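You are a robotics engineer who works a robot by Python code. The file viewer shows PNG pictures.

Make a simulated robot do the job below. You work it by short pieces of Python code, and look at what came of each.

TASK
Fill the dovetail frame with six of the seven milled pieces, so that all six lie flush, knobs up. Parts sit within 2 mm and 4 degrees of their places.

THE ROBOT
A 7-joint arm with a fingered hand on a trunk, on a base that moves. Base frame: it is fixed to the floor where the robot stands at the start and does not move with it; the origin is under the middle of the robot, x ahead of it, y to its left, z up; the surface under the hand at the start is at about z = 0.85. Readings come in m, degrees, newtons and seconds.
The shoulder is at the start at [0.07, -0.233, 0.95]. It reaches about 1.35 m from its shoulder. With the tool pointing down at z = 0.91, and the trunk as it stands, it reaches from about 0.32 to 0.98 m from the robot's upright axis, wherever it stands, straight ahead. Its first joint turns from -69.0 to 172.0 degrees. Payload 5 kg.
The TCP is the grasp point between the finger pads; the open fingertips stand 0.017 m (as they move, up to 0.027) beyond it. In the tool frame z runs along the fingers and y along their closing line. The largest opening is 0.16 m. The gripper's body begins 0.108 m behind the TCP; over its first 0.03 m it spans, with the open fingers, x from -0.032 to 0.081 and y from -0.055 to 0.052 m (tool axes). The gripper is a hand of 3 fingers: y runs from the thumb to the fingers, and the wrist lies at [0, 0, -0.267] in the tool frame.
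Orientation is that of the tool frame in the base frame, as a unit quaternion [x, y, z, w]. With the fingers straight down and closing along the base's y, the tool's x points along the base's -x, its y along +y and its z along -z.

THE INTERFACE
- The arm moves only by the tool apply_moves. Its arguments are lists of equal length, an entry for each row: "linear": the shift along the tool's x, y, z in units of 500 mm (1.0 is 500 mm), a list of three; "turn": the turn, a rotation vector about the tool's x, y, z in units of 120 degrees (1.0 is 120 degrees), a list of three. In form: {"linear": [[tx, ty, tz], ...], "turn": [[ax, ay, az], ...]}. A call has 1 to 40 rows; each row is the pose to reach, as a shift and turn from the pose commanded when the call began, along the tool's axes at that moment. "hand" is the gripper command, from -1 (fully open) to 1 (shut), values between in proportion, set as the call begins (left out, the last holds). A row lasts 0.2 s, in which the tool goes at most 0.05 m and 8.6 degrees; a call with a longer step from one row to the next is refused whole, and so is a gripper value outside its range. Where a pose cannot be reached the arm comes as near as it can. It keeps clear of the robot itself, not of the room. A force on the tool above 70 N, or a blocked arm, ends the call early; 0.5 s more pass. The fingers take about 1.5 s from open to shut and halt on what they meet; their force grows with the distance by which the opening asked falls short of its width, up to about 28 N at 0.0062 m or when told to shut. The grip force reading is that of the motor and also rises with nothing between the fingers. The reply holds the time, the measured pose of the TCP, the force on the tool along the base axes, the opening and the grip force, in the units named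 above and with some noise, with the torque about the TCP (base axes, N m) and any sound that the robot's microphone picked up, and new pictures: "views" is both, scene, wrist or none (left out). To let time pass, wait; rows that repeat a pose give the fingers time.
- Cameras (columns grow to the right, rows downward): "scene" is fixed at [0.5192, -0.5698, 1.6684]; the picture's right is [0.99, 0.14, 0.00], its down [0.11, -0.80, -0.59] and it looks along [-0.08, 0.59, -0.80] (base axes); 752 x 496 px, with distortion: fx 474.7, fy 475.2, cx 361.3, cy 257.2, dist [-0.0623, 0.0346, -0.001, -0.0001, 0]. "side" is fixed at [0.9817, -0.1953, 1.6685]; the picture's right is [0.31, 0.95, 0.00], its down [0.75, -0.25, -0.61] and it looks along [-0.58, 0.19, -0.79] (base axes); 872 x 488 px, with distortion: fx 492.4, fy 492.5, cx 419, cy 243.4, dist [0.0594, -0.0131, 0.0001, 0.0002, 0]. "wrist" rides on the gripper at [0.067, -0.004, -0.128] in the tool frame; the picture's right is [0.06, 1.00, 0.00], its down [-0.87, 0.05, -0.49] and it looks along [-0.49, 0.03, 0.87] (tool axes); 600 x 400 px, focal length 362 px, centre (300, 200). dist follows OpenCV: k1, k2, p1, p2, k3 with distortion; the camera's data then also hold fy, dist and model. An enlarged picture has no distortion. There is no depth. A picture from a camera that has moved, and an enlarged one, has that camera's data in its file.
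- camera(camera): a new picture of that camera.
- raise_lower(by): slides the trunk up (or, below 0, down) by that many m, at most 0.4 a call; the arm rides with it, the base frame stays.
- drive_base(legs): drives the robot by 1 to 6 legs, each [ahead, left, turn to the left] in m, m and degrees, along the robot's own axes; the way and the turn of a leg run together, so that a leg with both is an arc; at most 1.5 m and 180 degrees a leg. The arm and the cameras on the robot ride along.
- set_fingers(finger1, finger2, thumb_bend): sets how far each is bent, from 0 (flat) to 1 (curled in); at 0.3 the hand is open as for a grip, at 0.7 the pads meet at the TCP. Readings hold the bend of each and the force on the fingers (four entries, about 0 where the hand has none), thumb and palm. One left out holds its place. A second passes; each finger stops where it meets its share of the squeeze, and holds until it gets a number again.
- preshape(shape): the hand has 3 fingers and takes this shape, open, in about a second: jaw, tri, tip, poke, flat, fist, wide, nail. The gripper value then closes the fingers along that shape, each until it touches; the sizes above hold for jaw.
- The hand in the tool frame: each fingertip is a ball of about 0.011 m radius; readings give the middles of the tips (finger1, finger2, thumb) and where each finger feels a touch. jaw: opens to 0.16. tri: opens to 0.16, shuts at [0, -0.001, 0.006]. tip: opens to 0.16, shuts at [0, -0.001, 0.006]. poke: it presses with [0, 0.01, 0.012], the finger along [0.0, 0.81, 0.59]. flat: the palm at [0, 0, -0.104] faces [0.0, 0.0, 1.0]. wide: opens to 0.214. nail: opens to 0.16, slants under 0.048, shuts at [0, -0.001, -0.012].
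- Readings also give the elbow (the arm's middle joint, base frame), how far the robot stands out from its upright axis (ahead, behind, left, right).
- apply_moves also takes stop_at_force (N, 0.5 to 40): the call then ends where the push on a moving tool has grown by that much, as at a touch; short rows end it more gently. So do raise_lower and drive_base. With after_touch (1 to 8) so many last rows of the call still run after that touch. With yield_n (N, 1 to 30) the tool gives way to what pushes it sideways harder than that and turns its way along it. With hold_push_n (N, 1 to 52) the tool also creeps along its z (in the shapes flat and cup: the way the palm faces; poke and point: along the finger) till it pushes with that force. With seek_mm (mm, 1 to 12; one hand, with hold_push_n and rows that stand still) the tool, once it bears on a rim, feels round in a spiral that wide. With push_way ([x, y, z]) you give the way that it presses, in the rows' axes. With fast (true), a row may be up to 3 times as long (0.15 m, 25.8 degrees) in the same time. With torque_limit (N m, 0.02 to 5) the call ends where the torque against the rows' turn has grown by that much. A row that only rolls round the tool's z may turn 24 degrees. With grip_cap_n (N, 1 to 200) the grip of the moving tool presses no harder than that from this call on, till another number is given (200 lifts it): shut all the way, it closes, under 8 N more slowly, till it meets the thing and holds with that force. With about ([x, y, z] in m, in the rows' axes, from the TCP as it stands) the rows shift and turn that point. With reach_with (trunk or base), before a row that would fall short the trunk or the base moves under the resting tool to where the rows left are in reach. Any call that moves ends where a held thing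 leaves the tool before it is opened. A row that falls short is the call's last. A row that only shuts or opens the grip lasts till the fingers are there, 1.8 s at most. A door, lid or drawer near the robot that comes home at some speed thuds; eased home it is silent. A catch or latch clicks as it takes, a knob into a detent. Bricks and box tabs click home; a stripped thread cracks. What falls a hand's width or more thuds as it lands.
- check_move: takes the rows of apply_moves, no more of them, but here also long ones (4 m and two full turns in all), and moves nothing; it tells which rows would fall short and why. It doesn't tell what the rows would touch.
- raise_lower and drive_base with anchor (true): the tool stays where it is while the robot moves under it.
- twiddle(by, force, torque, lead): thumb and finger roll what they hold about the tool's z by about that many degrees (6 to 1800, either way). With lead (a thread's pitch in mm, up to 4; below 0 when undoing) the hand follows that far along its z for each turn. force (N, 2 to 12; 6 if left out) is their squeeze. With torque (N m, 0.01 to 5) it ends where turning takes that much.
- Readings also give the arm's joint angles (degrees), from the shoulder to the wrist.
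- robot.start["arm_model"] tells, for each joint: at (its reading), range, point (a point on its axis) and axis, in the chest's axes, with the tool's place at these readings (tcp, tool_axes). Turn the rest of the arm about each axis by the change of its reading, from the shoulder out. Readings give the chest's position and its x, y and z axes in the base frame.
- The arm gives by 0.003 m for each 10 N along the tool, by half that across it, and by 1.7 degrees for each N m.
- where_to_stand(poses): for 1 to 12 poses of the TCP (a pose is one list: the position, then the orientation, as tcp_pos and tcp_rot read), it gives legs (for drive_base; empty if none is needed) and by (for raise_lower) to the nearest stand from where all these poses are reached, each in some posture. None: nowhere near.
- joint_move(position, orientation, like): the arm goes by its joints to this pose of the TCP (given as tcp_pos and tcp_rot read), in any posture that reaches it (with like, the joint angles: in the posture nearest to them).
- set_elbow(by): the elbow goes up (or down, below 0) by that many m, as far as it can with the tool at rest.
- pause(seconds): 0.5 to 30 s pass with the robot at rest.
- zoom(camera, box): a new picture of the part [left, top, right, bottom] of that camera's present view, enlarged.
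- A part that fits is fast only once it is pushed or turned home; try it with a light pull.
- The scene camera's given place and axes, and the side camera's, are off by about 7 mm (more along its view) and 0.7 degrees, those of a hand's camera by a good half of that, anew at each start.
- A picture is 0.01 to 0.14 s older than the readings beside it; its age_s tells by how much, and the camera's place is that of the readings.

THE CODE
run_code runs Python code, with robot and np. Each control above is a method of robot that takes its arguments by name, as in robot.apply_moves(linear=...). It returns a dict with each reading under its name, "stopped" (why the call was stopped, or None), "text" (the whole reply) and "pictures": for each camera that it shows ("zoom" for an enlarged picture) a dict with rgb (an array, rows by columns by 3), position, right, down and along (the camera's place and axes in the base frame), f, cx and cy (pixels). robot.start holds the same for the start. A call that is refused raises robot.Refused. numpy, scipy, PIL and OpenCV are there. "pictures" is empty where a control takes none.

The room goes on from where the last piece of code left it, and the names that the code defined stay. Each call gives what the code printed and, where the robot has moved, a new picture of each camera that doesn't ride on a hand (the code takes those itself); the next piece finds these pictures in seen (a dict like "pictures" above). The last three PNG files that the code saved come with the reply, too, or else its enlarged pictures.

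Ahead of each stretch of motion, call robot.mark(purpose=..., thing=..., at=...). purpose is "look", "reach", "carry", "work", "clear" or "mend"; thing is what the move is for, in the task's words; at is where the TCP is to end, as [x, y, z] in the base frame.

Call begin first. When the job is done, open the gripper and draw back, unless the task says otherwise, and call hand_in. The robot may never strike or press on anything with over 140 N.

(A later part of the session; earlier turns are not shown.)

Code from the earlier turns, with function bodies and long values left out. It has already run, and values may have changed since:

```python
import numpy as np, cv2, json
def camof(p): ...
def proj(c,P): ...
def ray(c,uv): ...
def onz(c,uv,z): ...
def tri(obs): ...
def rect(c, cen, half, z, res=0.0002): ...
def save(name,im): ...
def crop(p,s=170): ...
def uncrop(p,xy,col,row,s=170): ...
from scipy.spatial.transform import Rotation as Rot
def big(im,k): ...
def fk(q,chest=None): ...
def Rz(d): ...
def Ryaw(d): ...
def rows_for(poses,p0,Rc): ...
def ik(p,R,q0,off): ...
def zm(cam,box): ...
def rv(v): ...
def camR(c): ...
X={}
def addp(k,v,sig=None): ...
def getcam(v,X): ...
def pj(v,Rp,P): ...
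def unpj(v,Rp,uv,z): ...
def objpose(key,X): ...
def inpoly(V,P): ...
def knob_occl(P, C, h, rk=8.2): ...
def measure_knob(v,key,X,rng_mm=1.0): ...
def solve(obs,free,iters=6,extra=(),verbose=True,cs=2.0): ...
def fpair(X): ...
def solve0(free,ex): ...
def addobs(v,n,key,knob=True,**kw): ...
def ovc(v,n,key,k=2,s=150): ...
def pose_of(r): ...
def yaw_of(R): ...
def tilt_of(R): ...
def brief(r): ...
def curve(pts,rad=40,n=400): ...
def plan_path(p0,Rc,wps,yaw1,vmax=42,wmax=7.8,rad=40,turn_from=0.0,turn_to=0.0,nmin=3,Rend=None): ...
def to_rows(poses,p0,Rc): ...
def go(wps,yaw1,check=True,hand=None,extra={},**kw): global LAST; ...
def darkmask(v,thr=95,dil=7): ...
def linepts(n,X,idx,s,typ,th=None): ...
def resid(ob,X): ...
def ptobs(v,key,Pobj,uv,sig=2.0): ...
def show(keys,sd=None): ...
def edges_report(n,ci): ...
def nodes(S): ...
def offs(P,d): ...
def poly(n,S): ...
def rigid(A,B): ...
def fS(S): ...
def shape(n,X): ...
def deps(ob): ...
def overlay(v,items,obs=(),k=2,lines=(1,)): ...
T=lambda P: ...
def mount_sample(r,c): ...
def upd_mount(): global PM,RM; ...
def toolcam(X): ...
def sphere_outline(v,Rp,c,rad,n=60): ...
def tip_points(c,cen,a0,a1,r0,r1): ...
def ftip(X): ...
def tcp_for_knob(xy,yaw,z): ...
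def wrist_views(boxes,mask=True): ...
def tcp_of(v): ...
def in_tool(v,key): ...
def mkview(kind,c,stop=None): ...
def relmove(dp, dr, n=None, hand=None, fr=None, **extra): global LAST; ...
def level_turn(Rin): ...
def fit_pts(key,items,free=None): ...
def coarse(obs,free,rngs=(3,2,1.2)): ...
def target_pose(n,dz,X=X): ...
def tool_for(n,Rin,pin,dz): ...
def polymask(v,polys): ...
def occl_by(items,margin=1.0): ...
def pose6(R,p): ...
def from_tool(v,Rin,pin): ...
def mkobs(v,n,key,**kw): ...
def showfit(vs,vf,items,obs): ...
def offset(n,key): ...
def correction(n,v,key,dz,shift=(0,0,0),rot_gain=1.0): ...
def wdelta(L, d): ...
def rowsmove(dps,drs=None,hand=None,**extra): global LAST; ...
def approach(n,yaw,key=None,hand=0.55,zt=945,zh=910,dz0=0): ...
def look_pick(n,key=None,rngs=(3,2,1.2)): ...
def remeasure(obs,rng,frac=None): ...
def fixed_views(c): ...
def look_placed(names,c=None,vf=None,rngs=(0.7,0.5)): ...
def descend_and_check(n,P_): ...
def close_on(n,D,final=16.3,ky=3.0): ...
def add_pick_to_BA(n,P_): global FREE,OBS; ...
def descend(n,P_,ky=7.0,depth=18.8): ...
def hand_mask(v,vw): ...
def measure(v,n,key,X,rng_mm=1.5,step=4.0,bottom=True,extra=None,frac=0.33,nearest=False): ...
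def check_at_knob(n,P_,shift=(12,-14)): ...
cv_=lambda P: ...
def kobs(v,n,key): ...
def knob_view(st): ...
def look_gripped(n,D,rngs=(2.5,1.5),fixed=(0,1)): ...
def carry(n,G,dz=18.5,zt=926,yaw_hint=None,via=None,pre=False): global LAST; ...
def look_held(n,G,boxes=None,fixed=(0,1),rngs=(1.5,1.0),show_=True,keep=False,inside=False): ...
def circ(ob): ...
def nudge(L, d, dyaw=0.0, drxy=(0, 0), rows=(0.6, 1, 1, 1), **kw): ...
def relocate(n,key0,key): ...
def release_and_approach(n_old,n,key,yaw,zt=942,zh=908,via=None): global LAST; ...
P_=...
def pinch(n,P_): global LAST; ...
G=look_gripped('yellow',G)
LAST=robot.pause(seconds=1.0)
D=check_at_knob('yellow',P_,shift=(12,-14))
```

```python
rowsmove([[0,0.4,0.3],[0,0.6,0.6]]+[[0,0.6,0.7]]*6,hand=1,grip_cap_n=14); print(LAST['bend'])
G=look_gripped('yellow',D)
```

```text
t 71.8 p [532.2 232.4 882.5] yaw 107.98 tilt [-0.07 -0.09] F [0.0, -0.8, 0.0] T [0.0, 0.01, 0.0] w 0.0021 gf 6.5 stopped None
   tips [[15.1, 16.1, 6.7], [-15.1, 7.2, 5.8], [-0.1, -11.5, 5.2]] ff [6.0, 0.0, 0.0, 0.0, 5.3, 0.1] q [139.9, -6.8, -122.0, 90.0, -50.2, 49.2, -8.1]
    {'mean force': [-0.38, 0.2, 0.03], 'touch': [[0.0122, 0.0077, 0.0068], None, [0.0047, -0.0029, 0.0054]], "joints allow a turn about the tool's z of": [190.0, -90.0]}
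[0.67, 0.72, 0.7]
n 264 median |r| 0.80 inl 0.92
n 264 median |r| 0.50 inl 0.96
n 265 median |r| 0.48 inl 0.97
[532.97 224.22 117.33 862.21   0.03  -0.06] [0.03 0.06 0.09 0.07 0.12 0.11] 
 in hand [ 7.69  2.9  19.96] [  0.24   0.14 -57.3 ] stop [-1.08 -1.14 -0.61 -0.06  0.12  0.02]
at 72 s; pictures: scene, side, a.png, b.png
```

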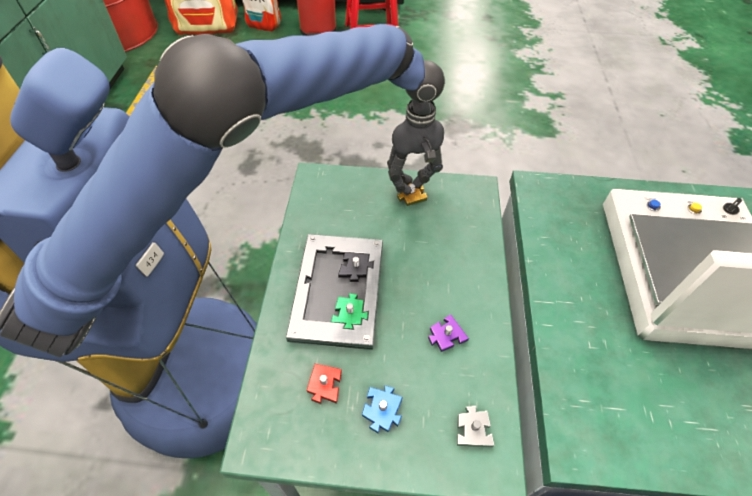

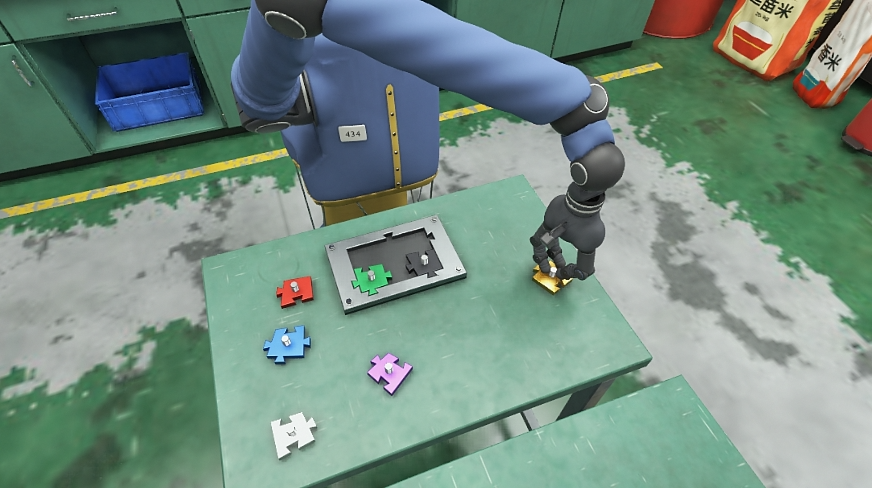

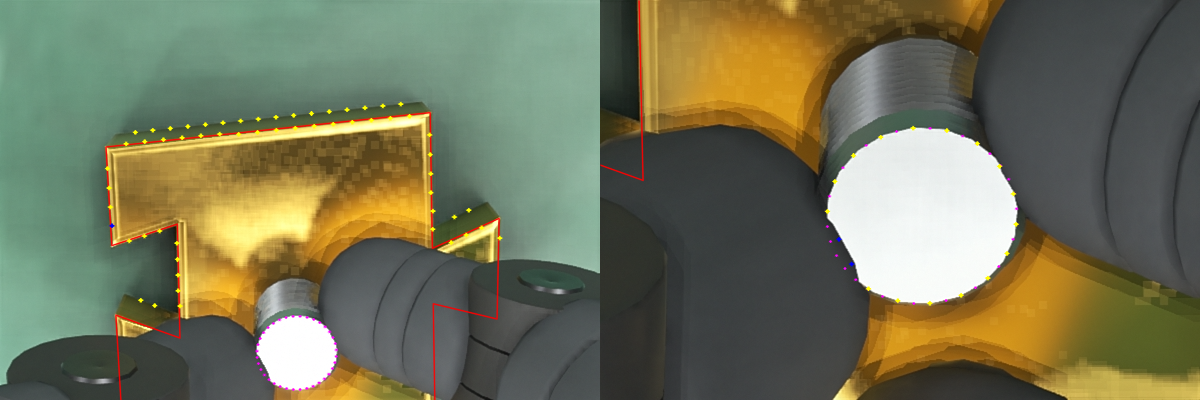

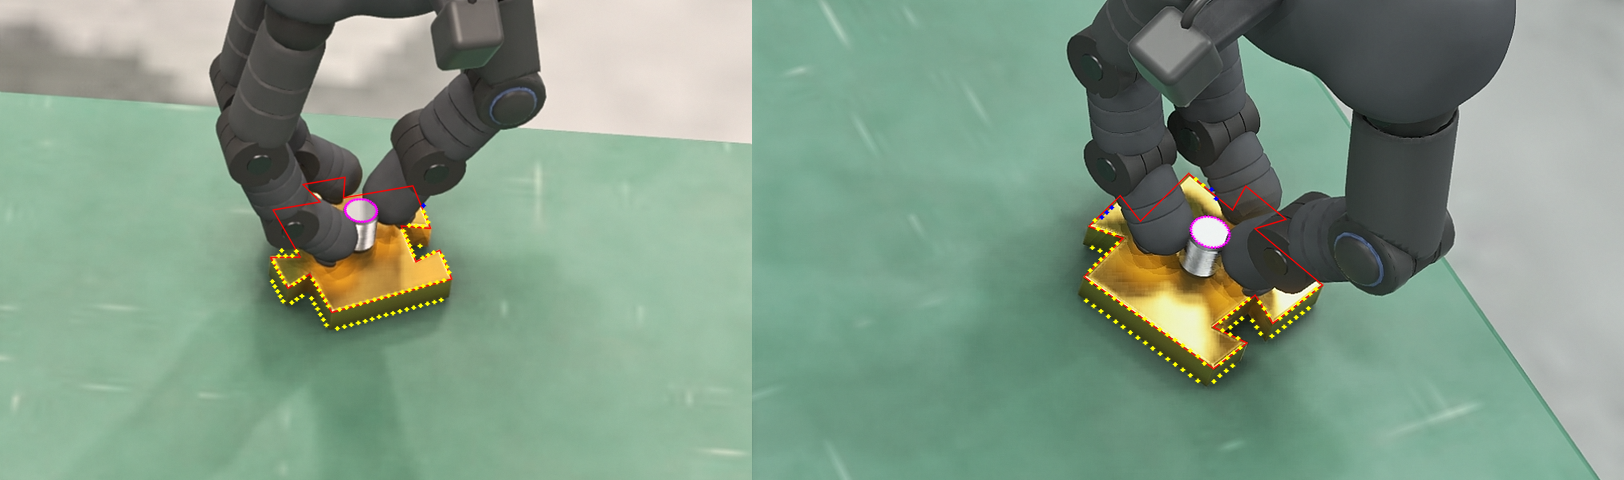

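```python
LAST=robot.pause(seconds=0.6); brief(LAST); print(LAST['bend'])
```

```text
t 72.4 p [532.2 232.4 882.5] yaw 107.98 tilt [-0.07 -0.09] F [-1.3, -0.2, -0.6] T [0.01, 0.03, -0.06] w 0.0021 gf 6.5 stopped None
   tips [[15.1, 16.1, 6.7], [-15.1, 7.2, 5.8], [-0.1, -11.5, 5.2]] ff [6.0, 0.1, 0.2, 0.1, 5.4, 0.0] q [139.9, -6.8, -122.0, 90.0, -50.2, 49.2, -8.1]
    {'mean force': [-0.65, -0.41, -0.07], 'touch': [[0.0118, 0.0076, 0.0066], None, [0.0039, -0.0031, 0.0052]]}
[0.67, 0.72, 0.7]
at 72 s; pictures: scene, side
```

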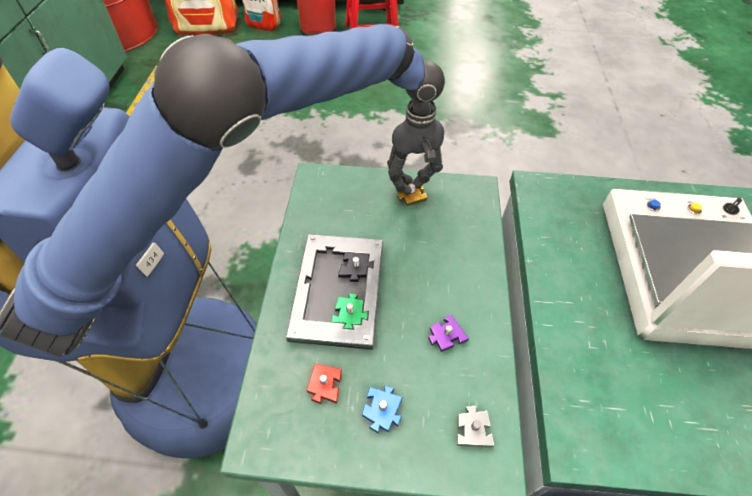

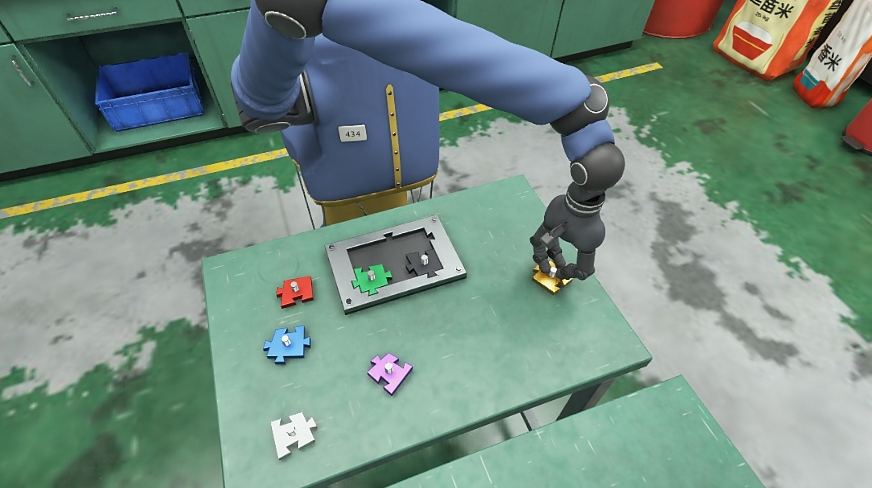

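```python
rowsmove([np.zeros(3)]*3,hand=1,grip_cap_n=16); print(LAST['bend'])
```

```text
t 73.1 p [532.2 232.4 882.5] yaw 107.98 tilt [-0.07 -0.09] F [-0.7, 0.2, 0.3] T [-0.04, 0.04, -0.01] w 0.0017 gf 7.0 stopped None
   tips [[15.1, 16.1, 6.7], [-15.4, 6.3, 3.7], [-0.1, -11.5, 5.2]] ff [6.3, 0.0, 0.1, 0.0, 5.3, 0.0] q [139.9, -6.8, -122.0, 90.0, -50.2, 49.2, -8.1]
    {'mean force': [-1.0, 0.4, 0.18], 'touch': [[0.0128, 0.0078, 0.0071], None, [0.0042, -0.0033, 0.0051]], "joints allow a turn about the tool's z of": [190.0, -90.0]}
[0.67, 0.72, 0.7]
at 73 s; pictures: scene, side
```

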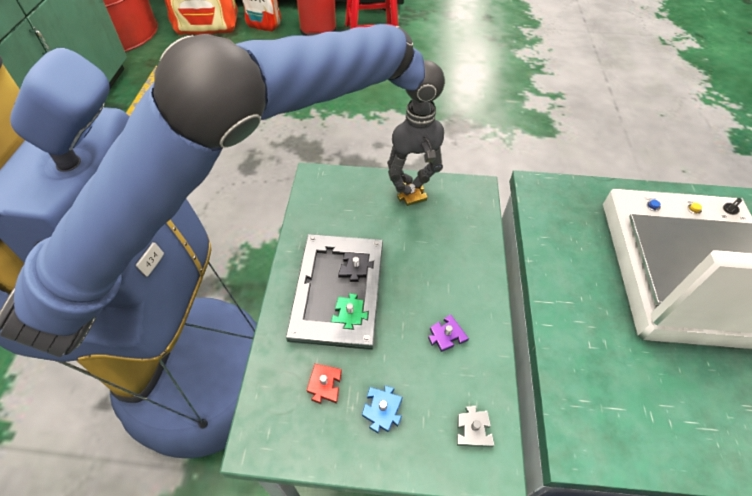

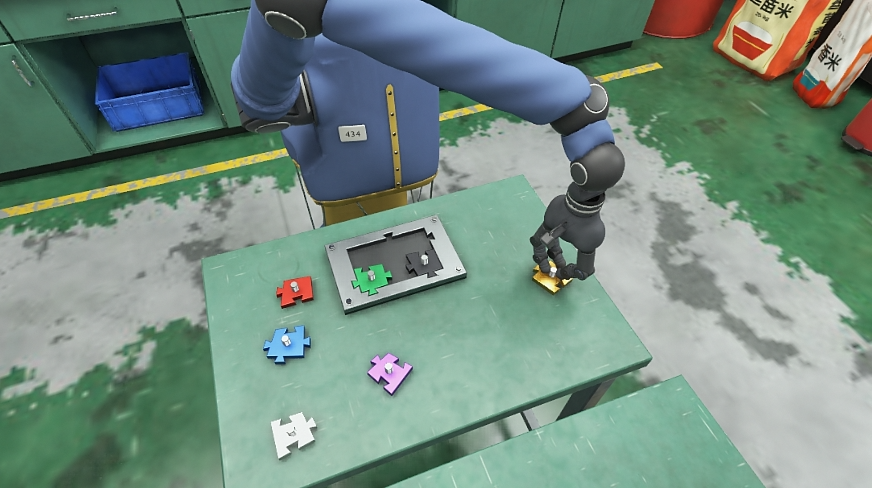

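```python
rowsmove([np.zeros(3)]*3,hand=1,grip_cap_n=25); print(LAST['bend'])
G=look_gripped('yellow',G)
```

```text
t 73.8 p [532.4 232.5 882.4] yaw 107.82 tilt [-0.07 -0.09] F [0.1, -0.2, -0.6] T [-0.01, 0.05, -0.02] w 0.0009 gf 11.1 stopped None
   tips [[15.1, 16.1, 6.7], [-14.9, 3.5, 4.2], [-0.1, -11.5, 5.2]] ff [9.3, 0.0, 0.1, 0.0, 9.6, 0.0] q [139.9, -6.8, -122.1, 90.0, -50.2, 49.2, -8.1]
    {'mean force': [-0.67, 0.06, -0.18], 'touch': [[0.0119, 0.0091, 0.0071], None, [0.0036, -0.003, 0.0053]], "joints allow a turn about the tool's z of": [190.0, -90.0]}
[0.67, 0.73, 0.7]
n 267 median |r| 0.49 inl 0.96
n 267 median |r| 0.50 inl 0.96
n 268 median |r| 0.48 inl 0.96
[533.   224.19 117.25 862.27   0.11  -0.11] [0.03 0.06 0.09 0.07 0.11 0.11] 
 in hand [ 7.68  3.07 19.88] [  0.23   0.18 -57.3 ] stop [-1.06 -1.21 -0.5   0.04  0.1  -0.01]
at 74 s; pictures: scene, side, a.png, b.png
```

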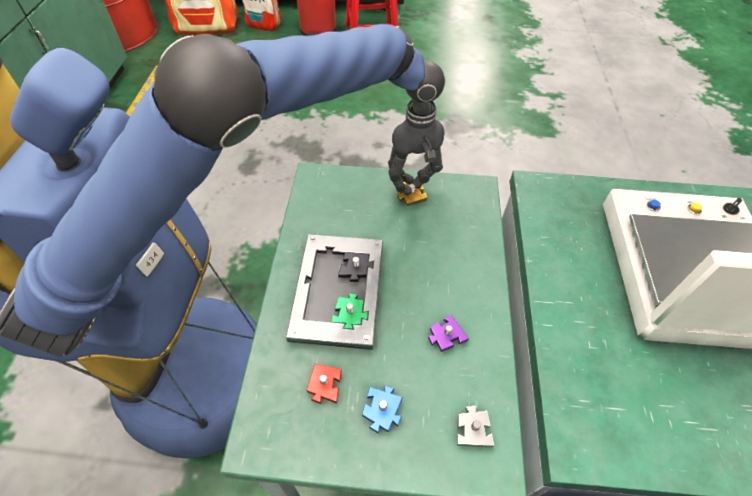

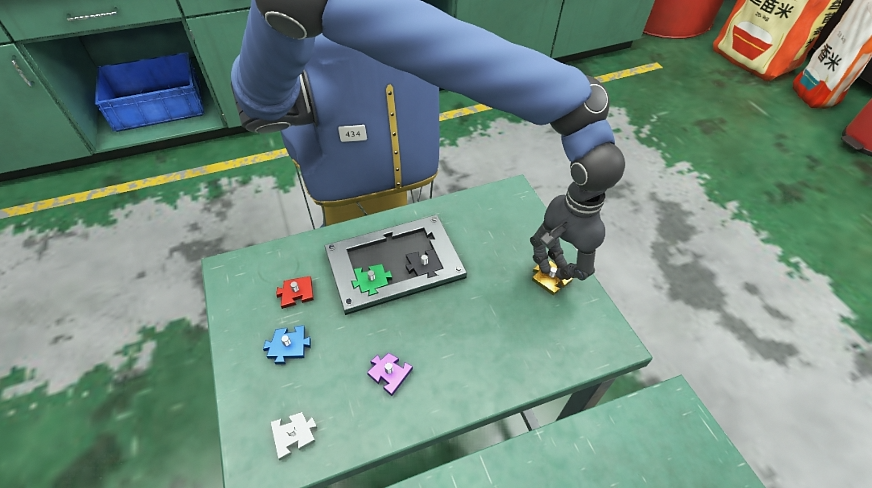

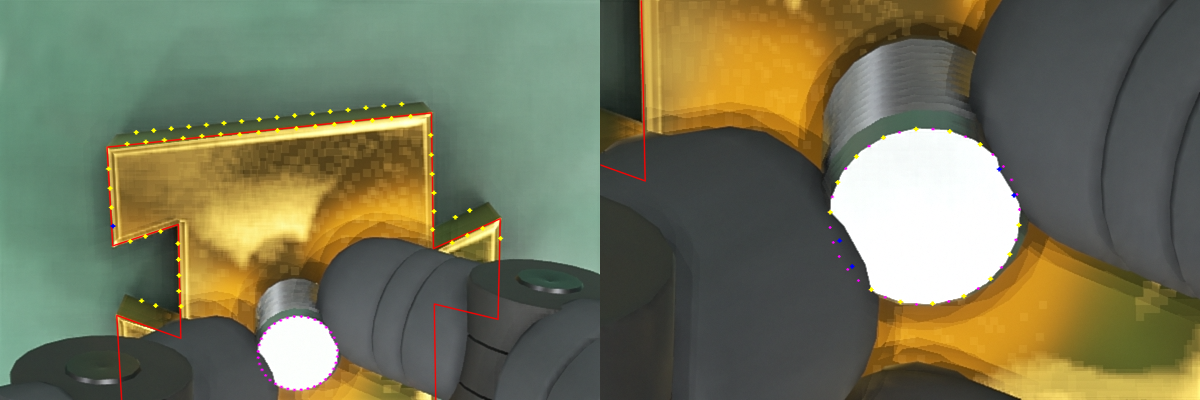

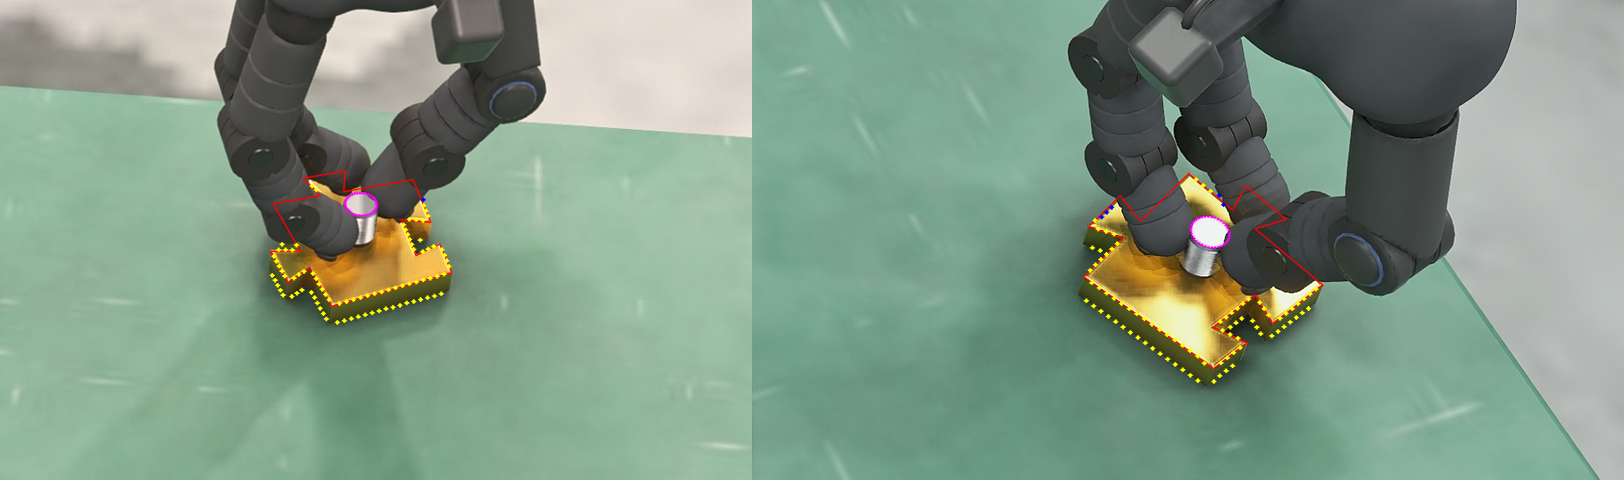

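```python
def lift_check(n,G):
    robot.mark(purpose='carry',thing=n+' piece',at=(tool_for(n,G['Rin'],G['pin'],0)[1]/1000).tolist())
    rowsmove([[0,0,-2],[0,0,-5.5],[0,0,-9],[0,0,-10]])
    ff=LAST['finger forces']
    if LAST['stopped'] or min(ff[0],ff[4])<4: print('LOST'); return G,False
    G1=look_gripped(n,G); dr=Rot.from_matrix(G1['Rin']@G['Rin'].T).as_rotvec(degrees=True); dp=G1['pin']-G['pin']; print('moved in hand',dr,dp)
    return G1,(np.abs(dp).max()<1.3 and np.abs(dr).max()<6)
G,ok=lift_check('yellow',G)
if ok:
    ok=carry('yellow',G,zt=934)
    if ok: L=look_held('yellow',G)
```

```text
t 75.1 p [532.7 231.2 892. ] yaw 107.98 tilt [ 0.03 -0.16] F [-0.4, -0.5, -3.8] T [0.03, -0.01, -0.01] w 0.0009 gf 24.8 stopped None
   tips [[15.1, 16.1, 6.7], [-15.3, -0.7, 1.9], [-0.2, -9.9, 3.9]] ff [17.5, 0.0, 0.0, 0.1, 21.1, 0.0] q [140.5, -6.6, -121.9, 89.8, -50.5, 49.9, -8.5]
    {'touch': [[0.0121, 0.009, 0.0066], None, [0.0026, -0.003, 0.0041]], "joints allow a turn about the tool's z of": [190.0, -100.0]}
n 253 median |r| 2.02 inl 0.59
n 252 median |r| 0.75 inl 0.79
n 266 median |r| 0.51 inl 0.92
[532.96 223.85 123.24 872.05   4.24  -3.43] [0.03 0.05 0.09 0.07 0.11 0.11] 
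 in hand [ 6.91  2.77 19.78] [  3.14   4.52 -57.03] stop [-0.02  0.36  0.77 -0.06  0.05 -0.04]
moved in hand [ 4.52 -2.67 -6.  ] [-0.77 -0.3  -0.09]
at 75 s; pictures: scene, side, a.png, b.png
```

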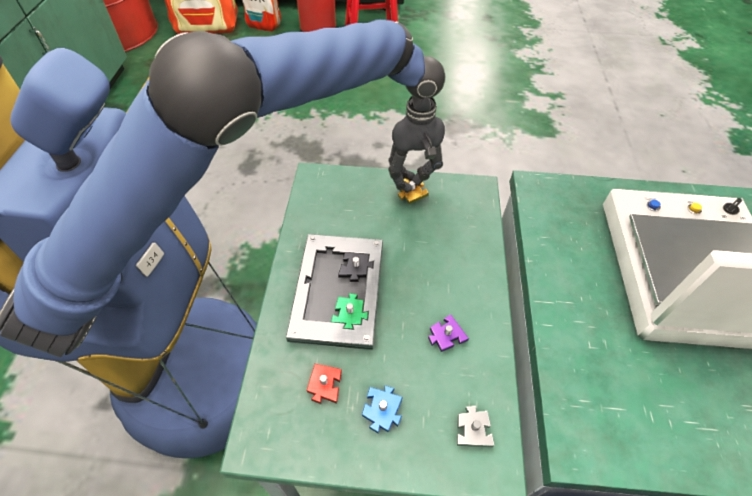

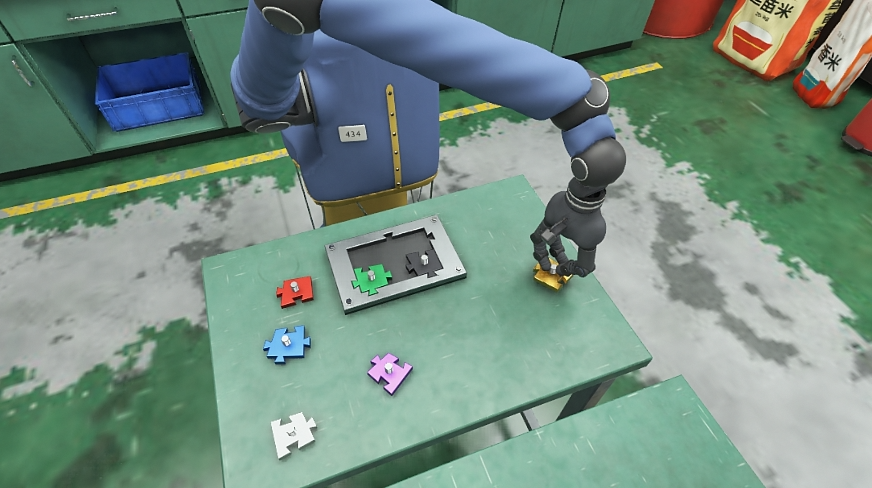

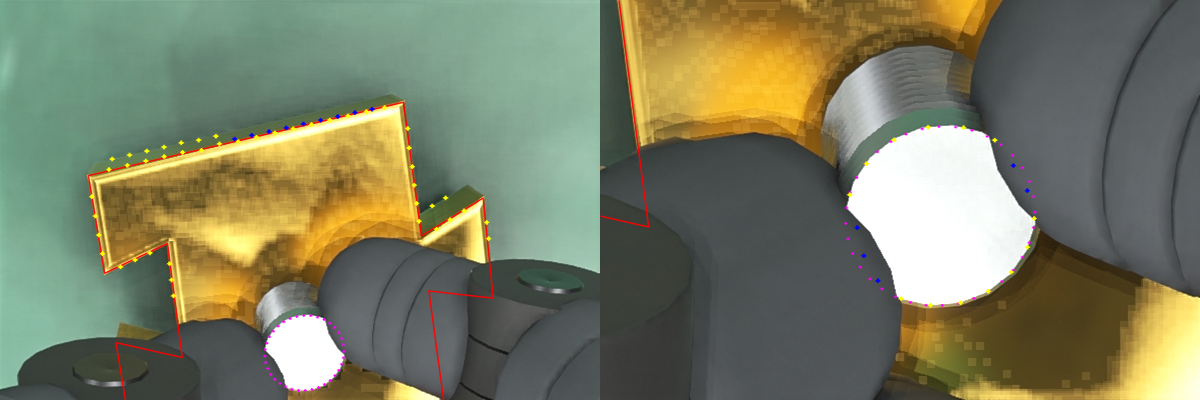

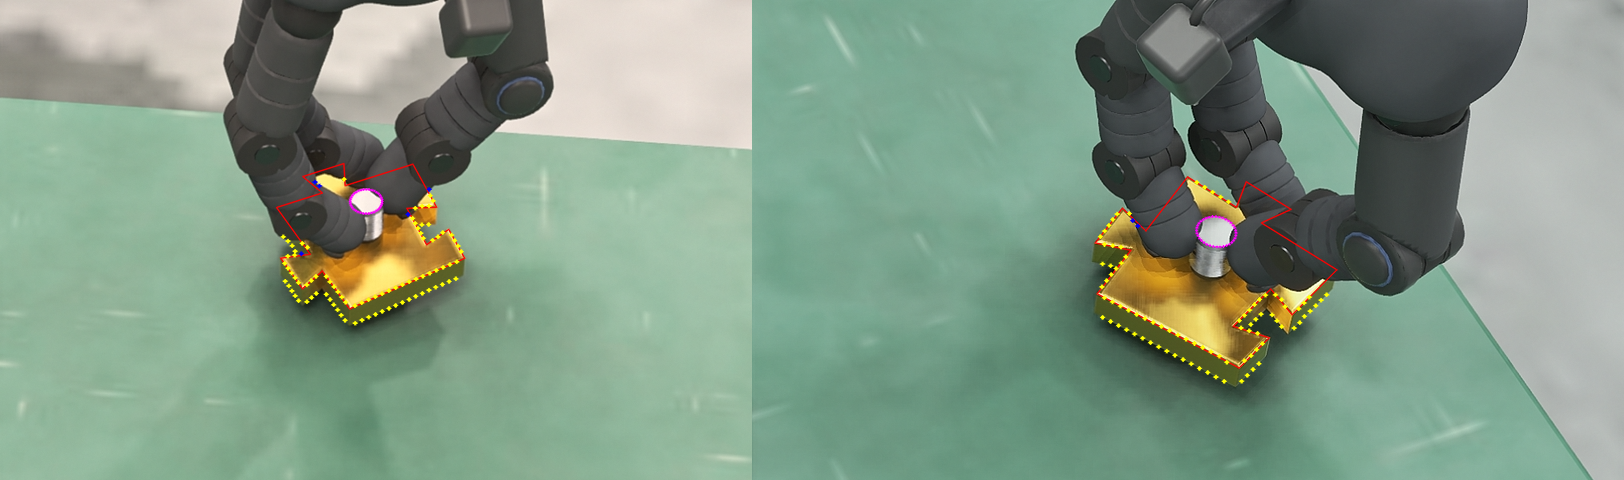

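```python
LAST=robot.pause(seconds=0.5); brief(LAST)
G0=G; G=look_gripped('yellow',G,rngs=(1.2,))
dr=Rot.from_matrix(G['Rin']@G0['Rin'].T).as_rotvec(degrees=True); dp=G['pin']-G0['pin']; print('moved',dr,dp)
print(circ(G0['op'][-1]),circ(G['op'][-1]))
if np.abs(dr).max()<0.7 and np.abs(dp).max()<0.4:
    ok=carry('yellow',G,zt=936)
    if ok: L=look_held('yellow',G)
```

```text
t 75.6 p [532.7 231.5 891.9] yaw 107.98 tilt [0. 0.] F [0.1, -0.2, -4.7] T [0.05, -0.01, 0.0] w 0.0008 gf 24.7 stopped None
   tips [[15.1, 16.1, 6.7], [-15.3, -0.7, 1.9], [-0.2, -9.9, 3.9]] ff [17.4, 0.0, 0.0, 0.1, 21.2, 0.1] q [140.5, -6.7, -121.9, 89.8, -50.5, 49.9, -8.5]
    {'mean force': [0.19, 0.13, -3.4], 'touch': [[0.0121, 0.0094, 0.0062], None, [0.0035, -0.002, 0.0042]]}
n 266 median |r| 0.59 inl 0.90
n 263 median |r| 0.54 inl 0.95
n 263 median |r| 0.54 inl 0.95
[532.88 224.19 123.31 871.81   4.16  -3.4 ] [0.03 0.05 0.09 0.07 0.11 0.11] 
 in hand [ 6.97  2.75 19.77] [  3.04   4.59 -57.04] stop [-0.07  0.48  0.62 -0.06  0.15  0.05]
moved [0.06 0.1  0.03] [ 0.06 -0.02 -0.01]
(array([340.1, 215.2]), array([178.2, 189.6])) (array([340. , 215.1]), array([178.2, 189.8]))
[381.81  -9.25 907.87] -13.801892066917786 [5.19 1.86]
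rows 22
t 80.1 p [381.4  -8.3 908.4] yaw -13.68 tilt [4.87 2.07] F [0.3, 0.6, -3.2] T [-0.04, -0.02, 0.03] w 0.0 gf 24.9 stopped None
   tips [[15.1, 16.1, 6.7], [-15.3, -0.7, 1.9], [-0.2, -9.9, 3.9]] ff [17.9, 0.0, 0.1, 0.0, 21.8, 0.0] q [134.8, 27.5, -101.4, 123.6, -69.1, 39.3, 114.2]
    {'touch': [[0.0123, 0.0082, 0.0056], None, [0.0011, -0.0033, 0.0052]], "joints allow a turn about the tool's z of": [60.0, -290.0]}
n 108 median |r| 0.60 inl 0.91
offset by held pose [-0.22  0.63 18.27] [-0.26  0.17  0.26]
n 147 median |r| 0.86 inl 0.92
n 279 median |r| 1.12 inl 0.85
offset [-0.39  0.6  18.3 ] [0.27 0.4  0.91] sd [0.03 0.04 0.05 0.05 0.1  0.08] 
 in hand [ 7.14  2.75 19.72] [  2.64   4.22 -57.08] moved [ 0.17  0.   -0.04] [-0.33  0.45 -0.68] stop [ 0.43 -0.56  0.32  0.15 -0.03  0.22]
at 80 s; pictures: scene, side, a.png, b.png
```

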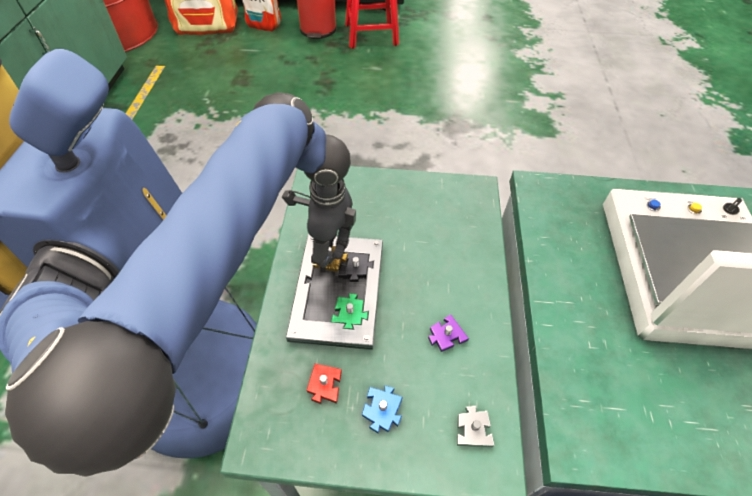

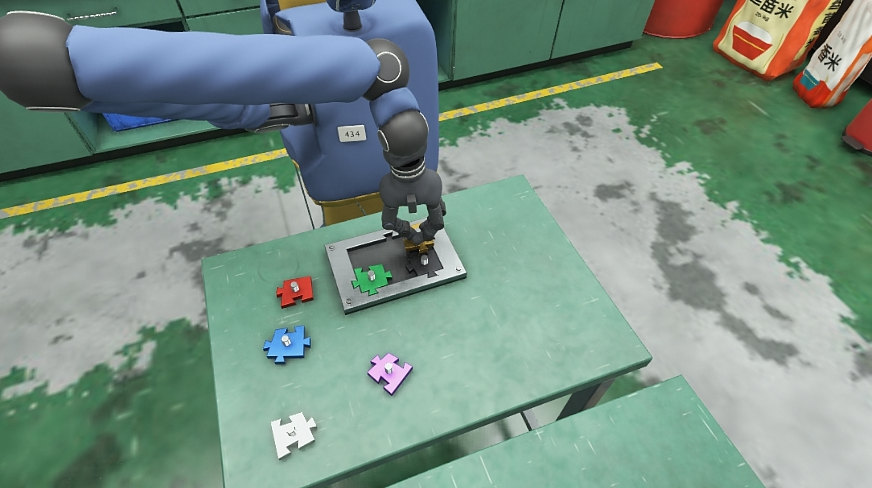

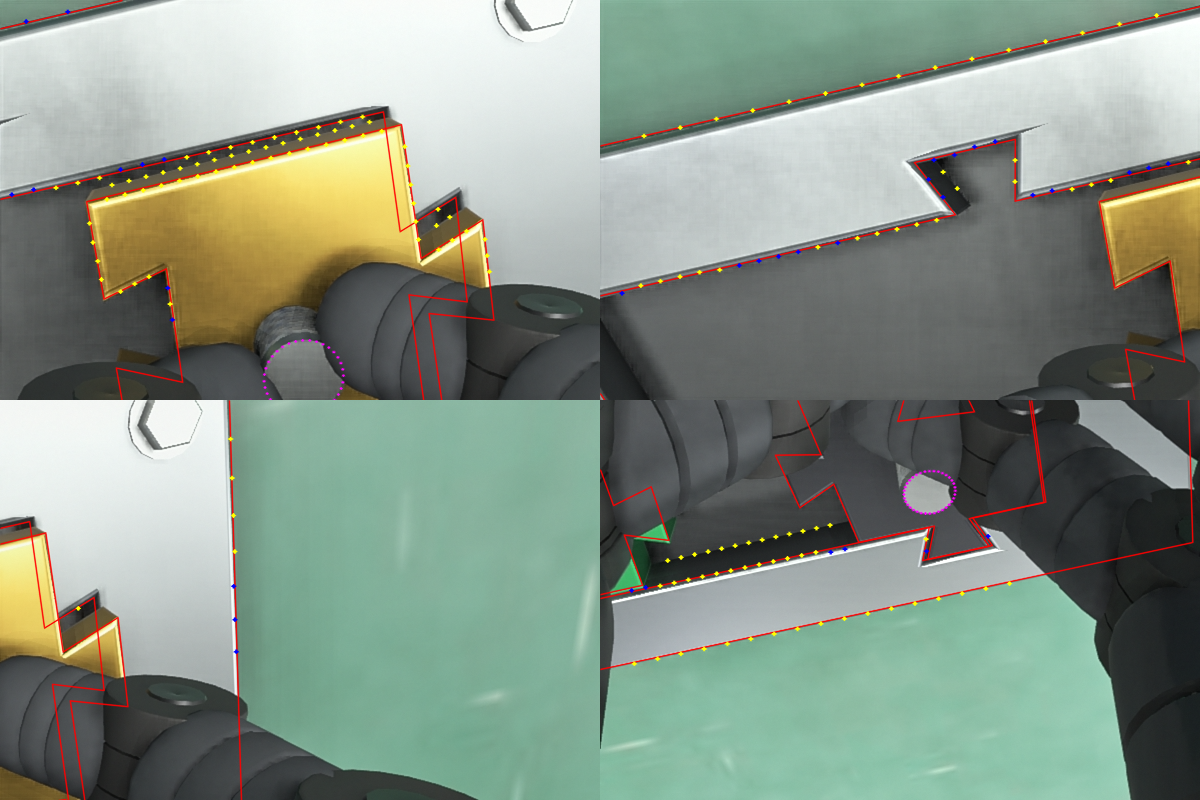

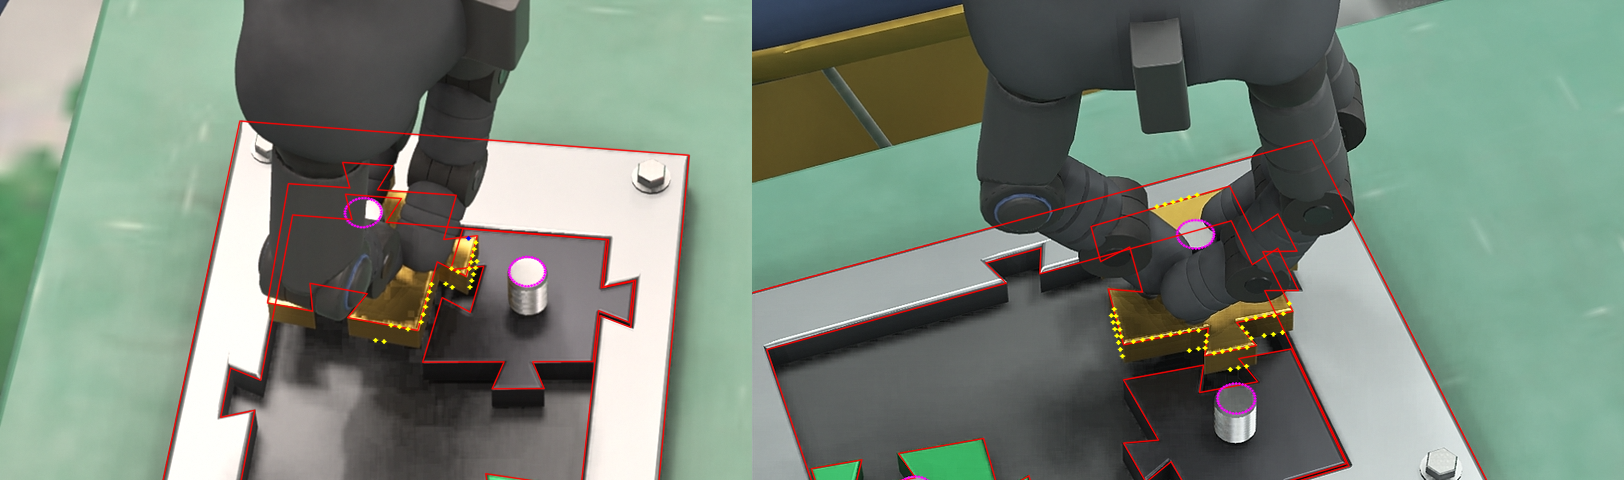

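```python
st=L['st']
za=[zm('wrist',[300,30,400,97]),zm('wrist',[120,50,220,117]),zm('wrist',[340,0,440,67]),zm('wrist',[260,230,360,297])]
va=[mkview('wrist',z,st) for z in za]
items=[('frame','p_frame'),('outer','p_frame'),('yellow',L['key']),('black','q_black')]
save('a.png',np.vstack([np.hstack([overlay(v,items,k=1) for v in va[:2]]),np.hstack([overlay(v,items,k=1) for v in va[2:]])]))
for o in L['of']:
    if len(o['M']):
        e=resid(o,X)/o['M'][:,5]*np.sqrt(0.35**2+(0.04*o['M'][:,6])**2)/o['M'][:,6]
        for i,t in sorted(set(map(tuple,o['M'][:,[0,2]].astype(int).tolist()))):
            m=(o['M'][:,0]==i)&(o['M'][:,2]==t); print(o['n'],i,t,m.sum(),'th %.0f'%np.degrees(o['M'][m,7].mean()),np.round(e[m],2))
```

```text
frame 1 1 1 th 74 [0.11]
frame 23 1 17 th 83 [-0.37 -0.37  0.2   0.2   0.2  -0.42 -0.41 -0.46  0.07  0.07  0.07  0.07  0.07  0.07  0.07  0.03  0.03]
outer 3 1 2 th 88 [-0.21 -0.21]
frame 19 1 17 th 83 [ 0.44 -0.21 -0.21 -0.21 -0.21  0.24  0.24  0.24  0.24  0.24  0.19  0.24  0.2   0.2   0.2   0.2   0.2 ]
frame 20 1 2 th 70 [0.47 0.41]
frame 20 2 2 th 90 [0.23 0.03]
frame 21 1 4 th 87 [ 0.37  0.32 -0.36 -0.45]
frame 22 1 2 th 79 [-0.  0.]
frame 23 1 9 th 83 [-0.4  -0.4   0.2   0.2   0.2  -0.49 -0.54 -0.49  0.1 ]
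outer 3 1 15 th 88 [ 0.03  0.03 -0.01 -0.01 -0.05 -0.05 -0.05 -0.09 -0.09 -0.14 -0.18 -0.18 -0.18 -0.22 -0.22]
frame 1 1 1 th 74 [0.14]
outer 0 1 7 th 67 [ 0.11  0.06 -0.   -0.06  0.39  0.34  0.28]
frame 6 1 1 th 78 [-0.56]
frame 8 1 2 th 76 [ 0.5  -0.28]
frame 9 1 16 th 70 [-0.54 -0.54  0.29  0.29  0.29  0.29  0.3   0.3   0.3   0.3   0.3   0.31  0.31  0.31  0.73  0.73]
frame 9 2 13 th 90 [ 0.01  0.01  0.01  0.02  0.02  0.02  0.02  0.02  0.02  0.03  0.03  0.03 -0.04]
outer 1 1 17 th 46 [-0.08 -0.08 -0.01 -0.08 -0.    0.    0.    0.    0.01 -0.06 -0.06 -0.06 -0.06 -0.05 -0.05 -0.05 -0.05]
at 80 s; pictures: a.png
```

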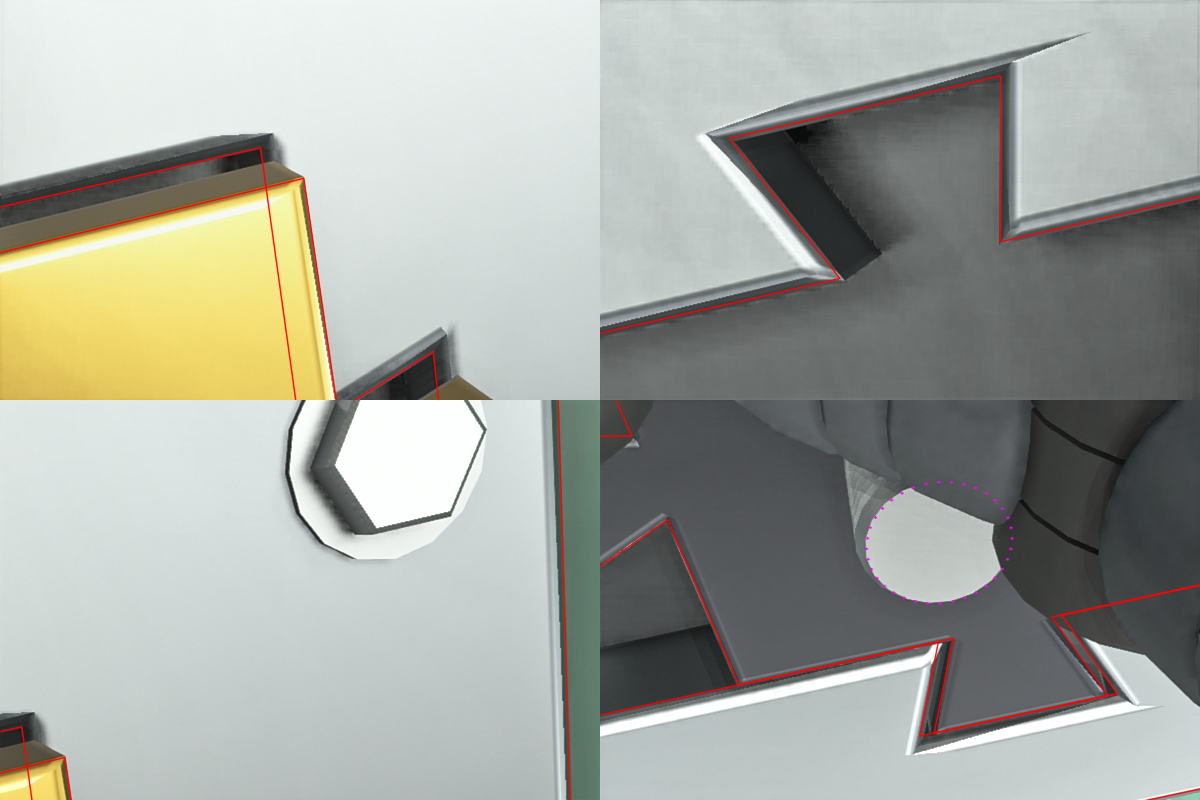

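```python
nudge(L,[0.5,-0.5,-4.8],-0.8,rows=(0.5,0.9,1,1,1))
L=look_held('yellow',L)
```

```text
t 81.2 p [382.5 -10.  904.6] yaw -14.26 tilt [4.98 1.92] F [0.9, 0.2, -4.1] T [-0.03, 0.01, 0.0] w 0.0001 gf 25.5 stopped None
   tips [[15.3, 15.2, 6.8], [-15.3, -0.7, 1.9], [-0.2, -9.9, 3.9]] ff [18.2, 0.0, 0.0, 0.1, 22.0, 0.0] q [134.5, 27.6, -101.6, 123.7, -69.1, 38.9, 114.5]
    {'mean force': [0.01, 0.03, -3.42], 'touch': [[0.0116, 0.0088, 0.0063], None, [0.0014, -0.0031, 0.0039]], "joints allow a turn about the tool's z of": [50.0, -290.0]}
n 106 median |r| 0.75 inl 0.92
offset by held pose [ 1.15 -0.04 15.1 ] [0.26 0.49 0.54]
n 145 median |r| 0.81 inl 0.89
n 275 median |r| 0.81 inl 0.87
offset [ 1.13 -0.21 14.56] [0.6  0.52 0.44] sd [0.02 0.04 0.05 0.05 0.1  0.08] 
 in hand [ 7.1   2.65 20.04] [  2.4    4.03 -57.11] moved [-0.03 -0.1   0.32] [-0.19  0.25  0.02] stop [ 0.01 -0.83 -0.65  0.16 -0.22  0.11]
at 81 s; pictures: scene, side, a.png, b.png
```

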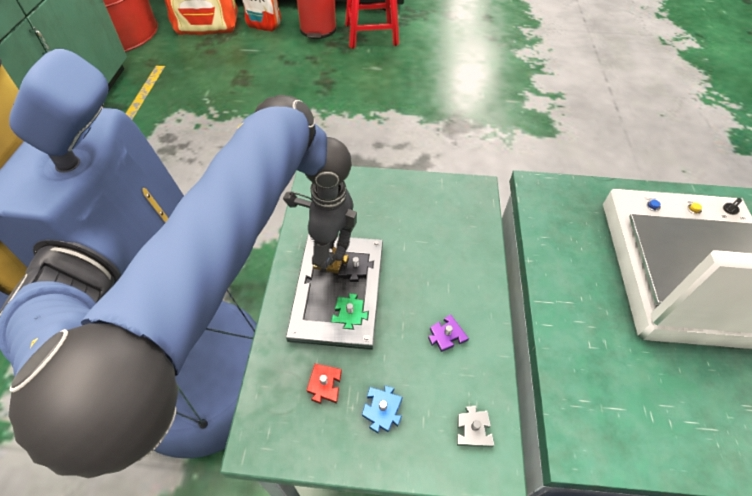

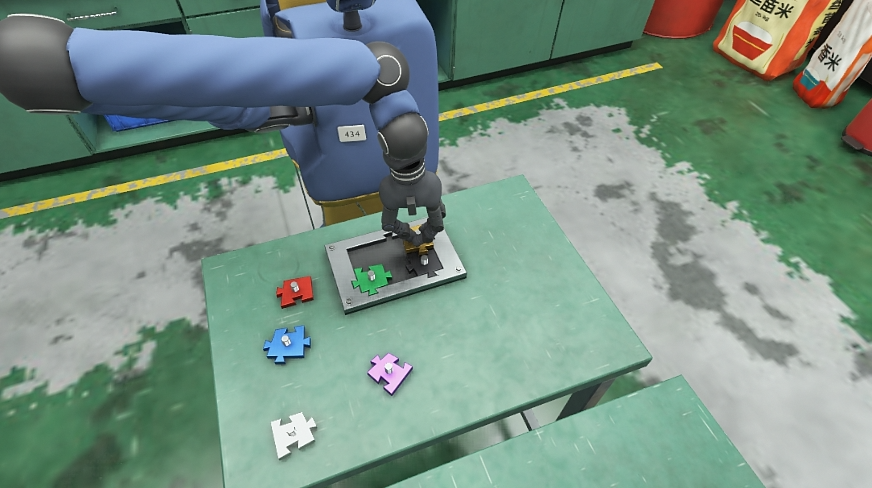

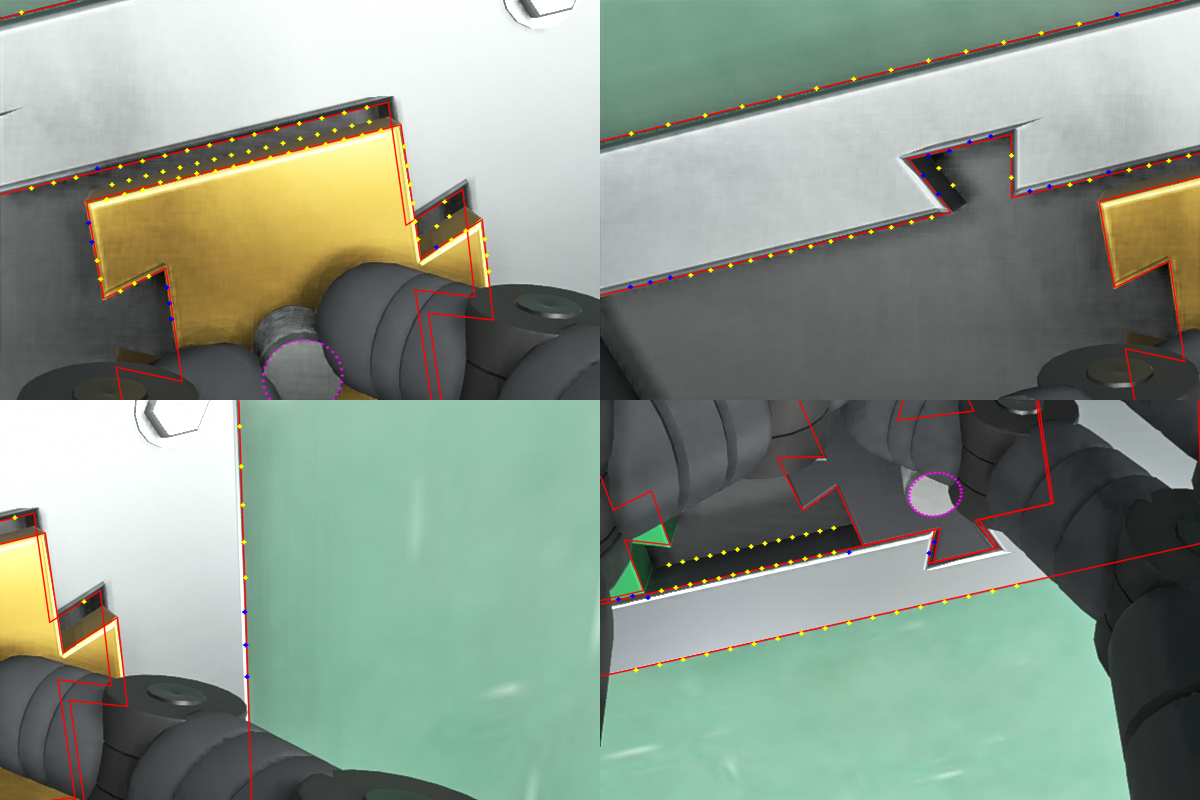

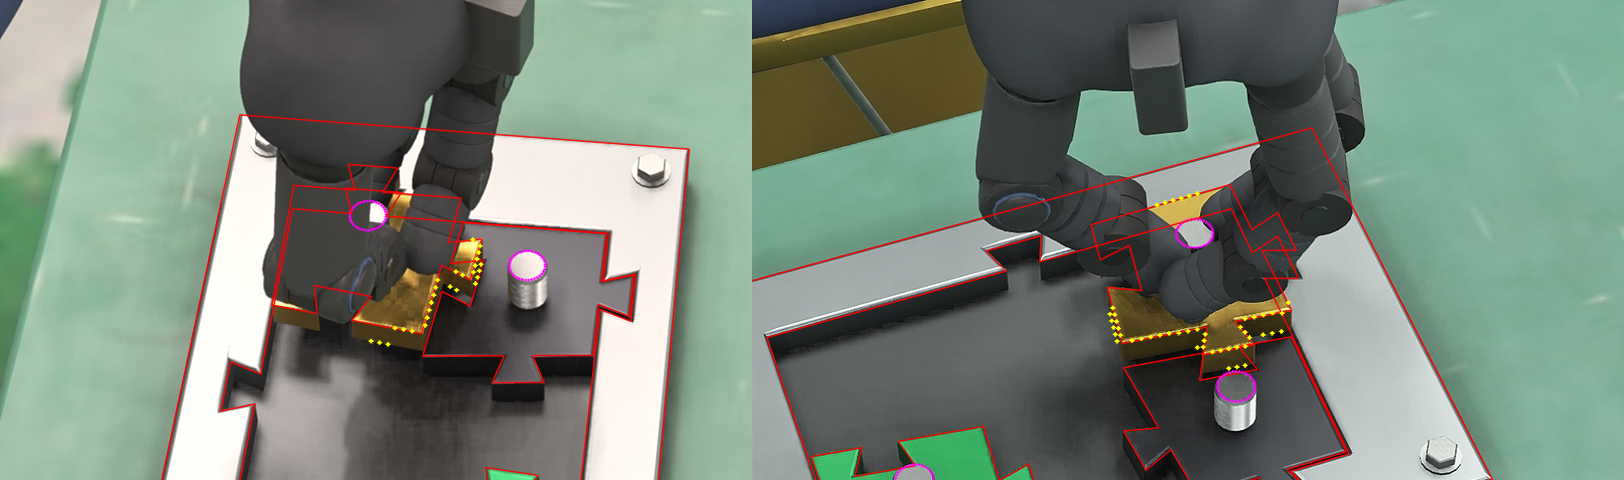

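```python
nudge(L,[-0.85,0.2,-1.5],-0.3,rows=(1,1,1),stop_at_force=3)
L=look_held('yellow',L,show_=False)
save('a.png',np.hstack([overlay(v,[('frame','p_frame'),('yellow',L['key'])],k=1)[:400] for v in (L['vs'][0],L['vf'][1])]))
```

```text
t 82.0 p [382.4  -9.5 902.6] yaw -14.72 tilt [4.97 1.78] F [0.3, -0.9, -4.2] T [0.02, -0.03, 0.02] w 0.0001 gf 25.0 stopped None
   tips [[15.3, 15.2, 6.8], [-15.3, -0.7, 1.9], [-0.2, -9.9, 3.9]] ff [18.2, 0.1, 0.1, 0.1, 22.0, 0.1] q [134.3, 27.7, -101.5, 123.9, -69.1, 38.7, 115.3]
    {'mean force': [-0.18, 0.19, -3.62], 'touch': [[0.0122, 0.0095, 0.0061], None, [0.0026, -0.0029, 0.0054]], "joints allow a turn about the tool's z of": [50.0, -290.0]}
n 108 median |r| 1.24 inl 0.76
offset by held pose [ 0.16 -0.21 12.5 ] [ 0.61  0.5  -0.08]
n 136 median |r| 2.99 inl 0.50
n 245 median |r| 1.44 inl 0.77
offset [-1.6   0.09 11.62] [0.1  3.89 0.61] sd [0.04 0.04 0.06 0.07 0.1  0.11] 
 in hand [ 9.19  2.34 21.18] [ -0.53   5.27 -57.05] moved [ 2.09 -0.32  1.14] [ 1.26  2.98 -0.61] stop [ 0.8  -0.56 -0.17 -0.12  0.1  -0.06]
at 82 s; pictures: scene, side, a.png
```

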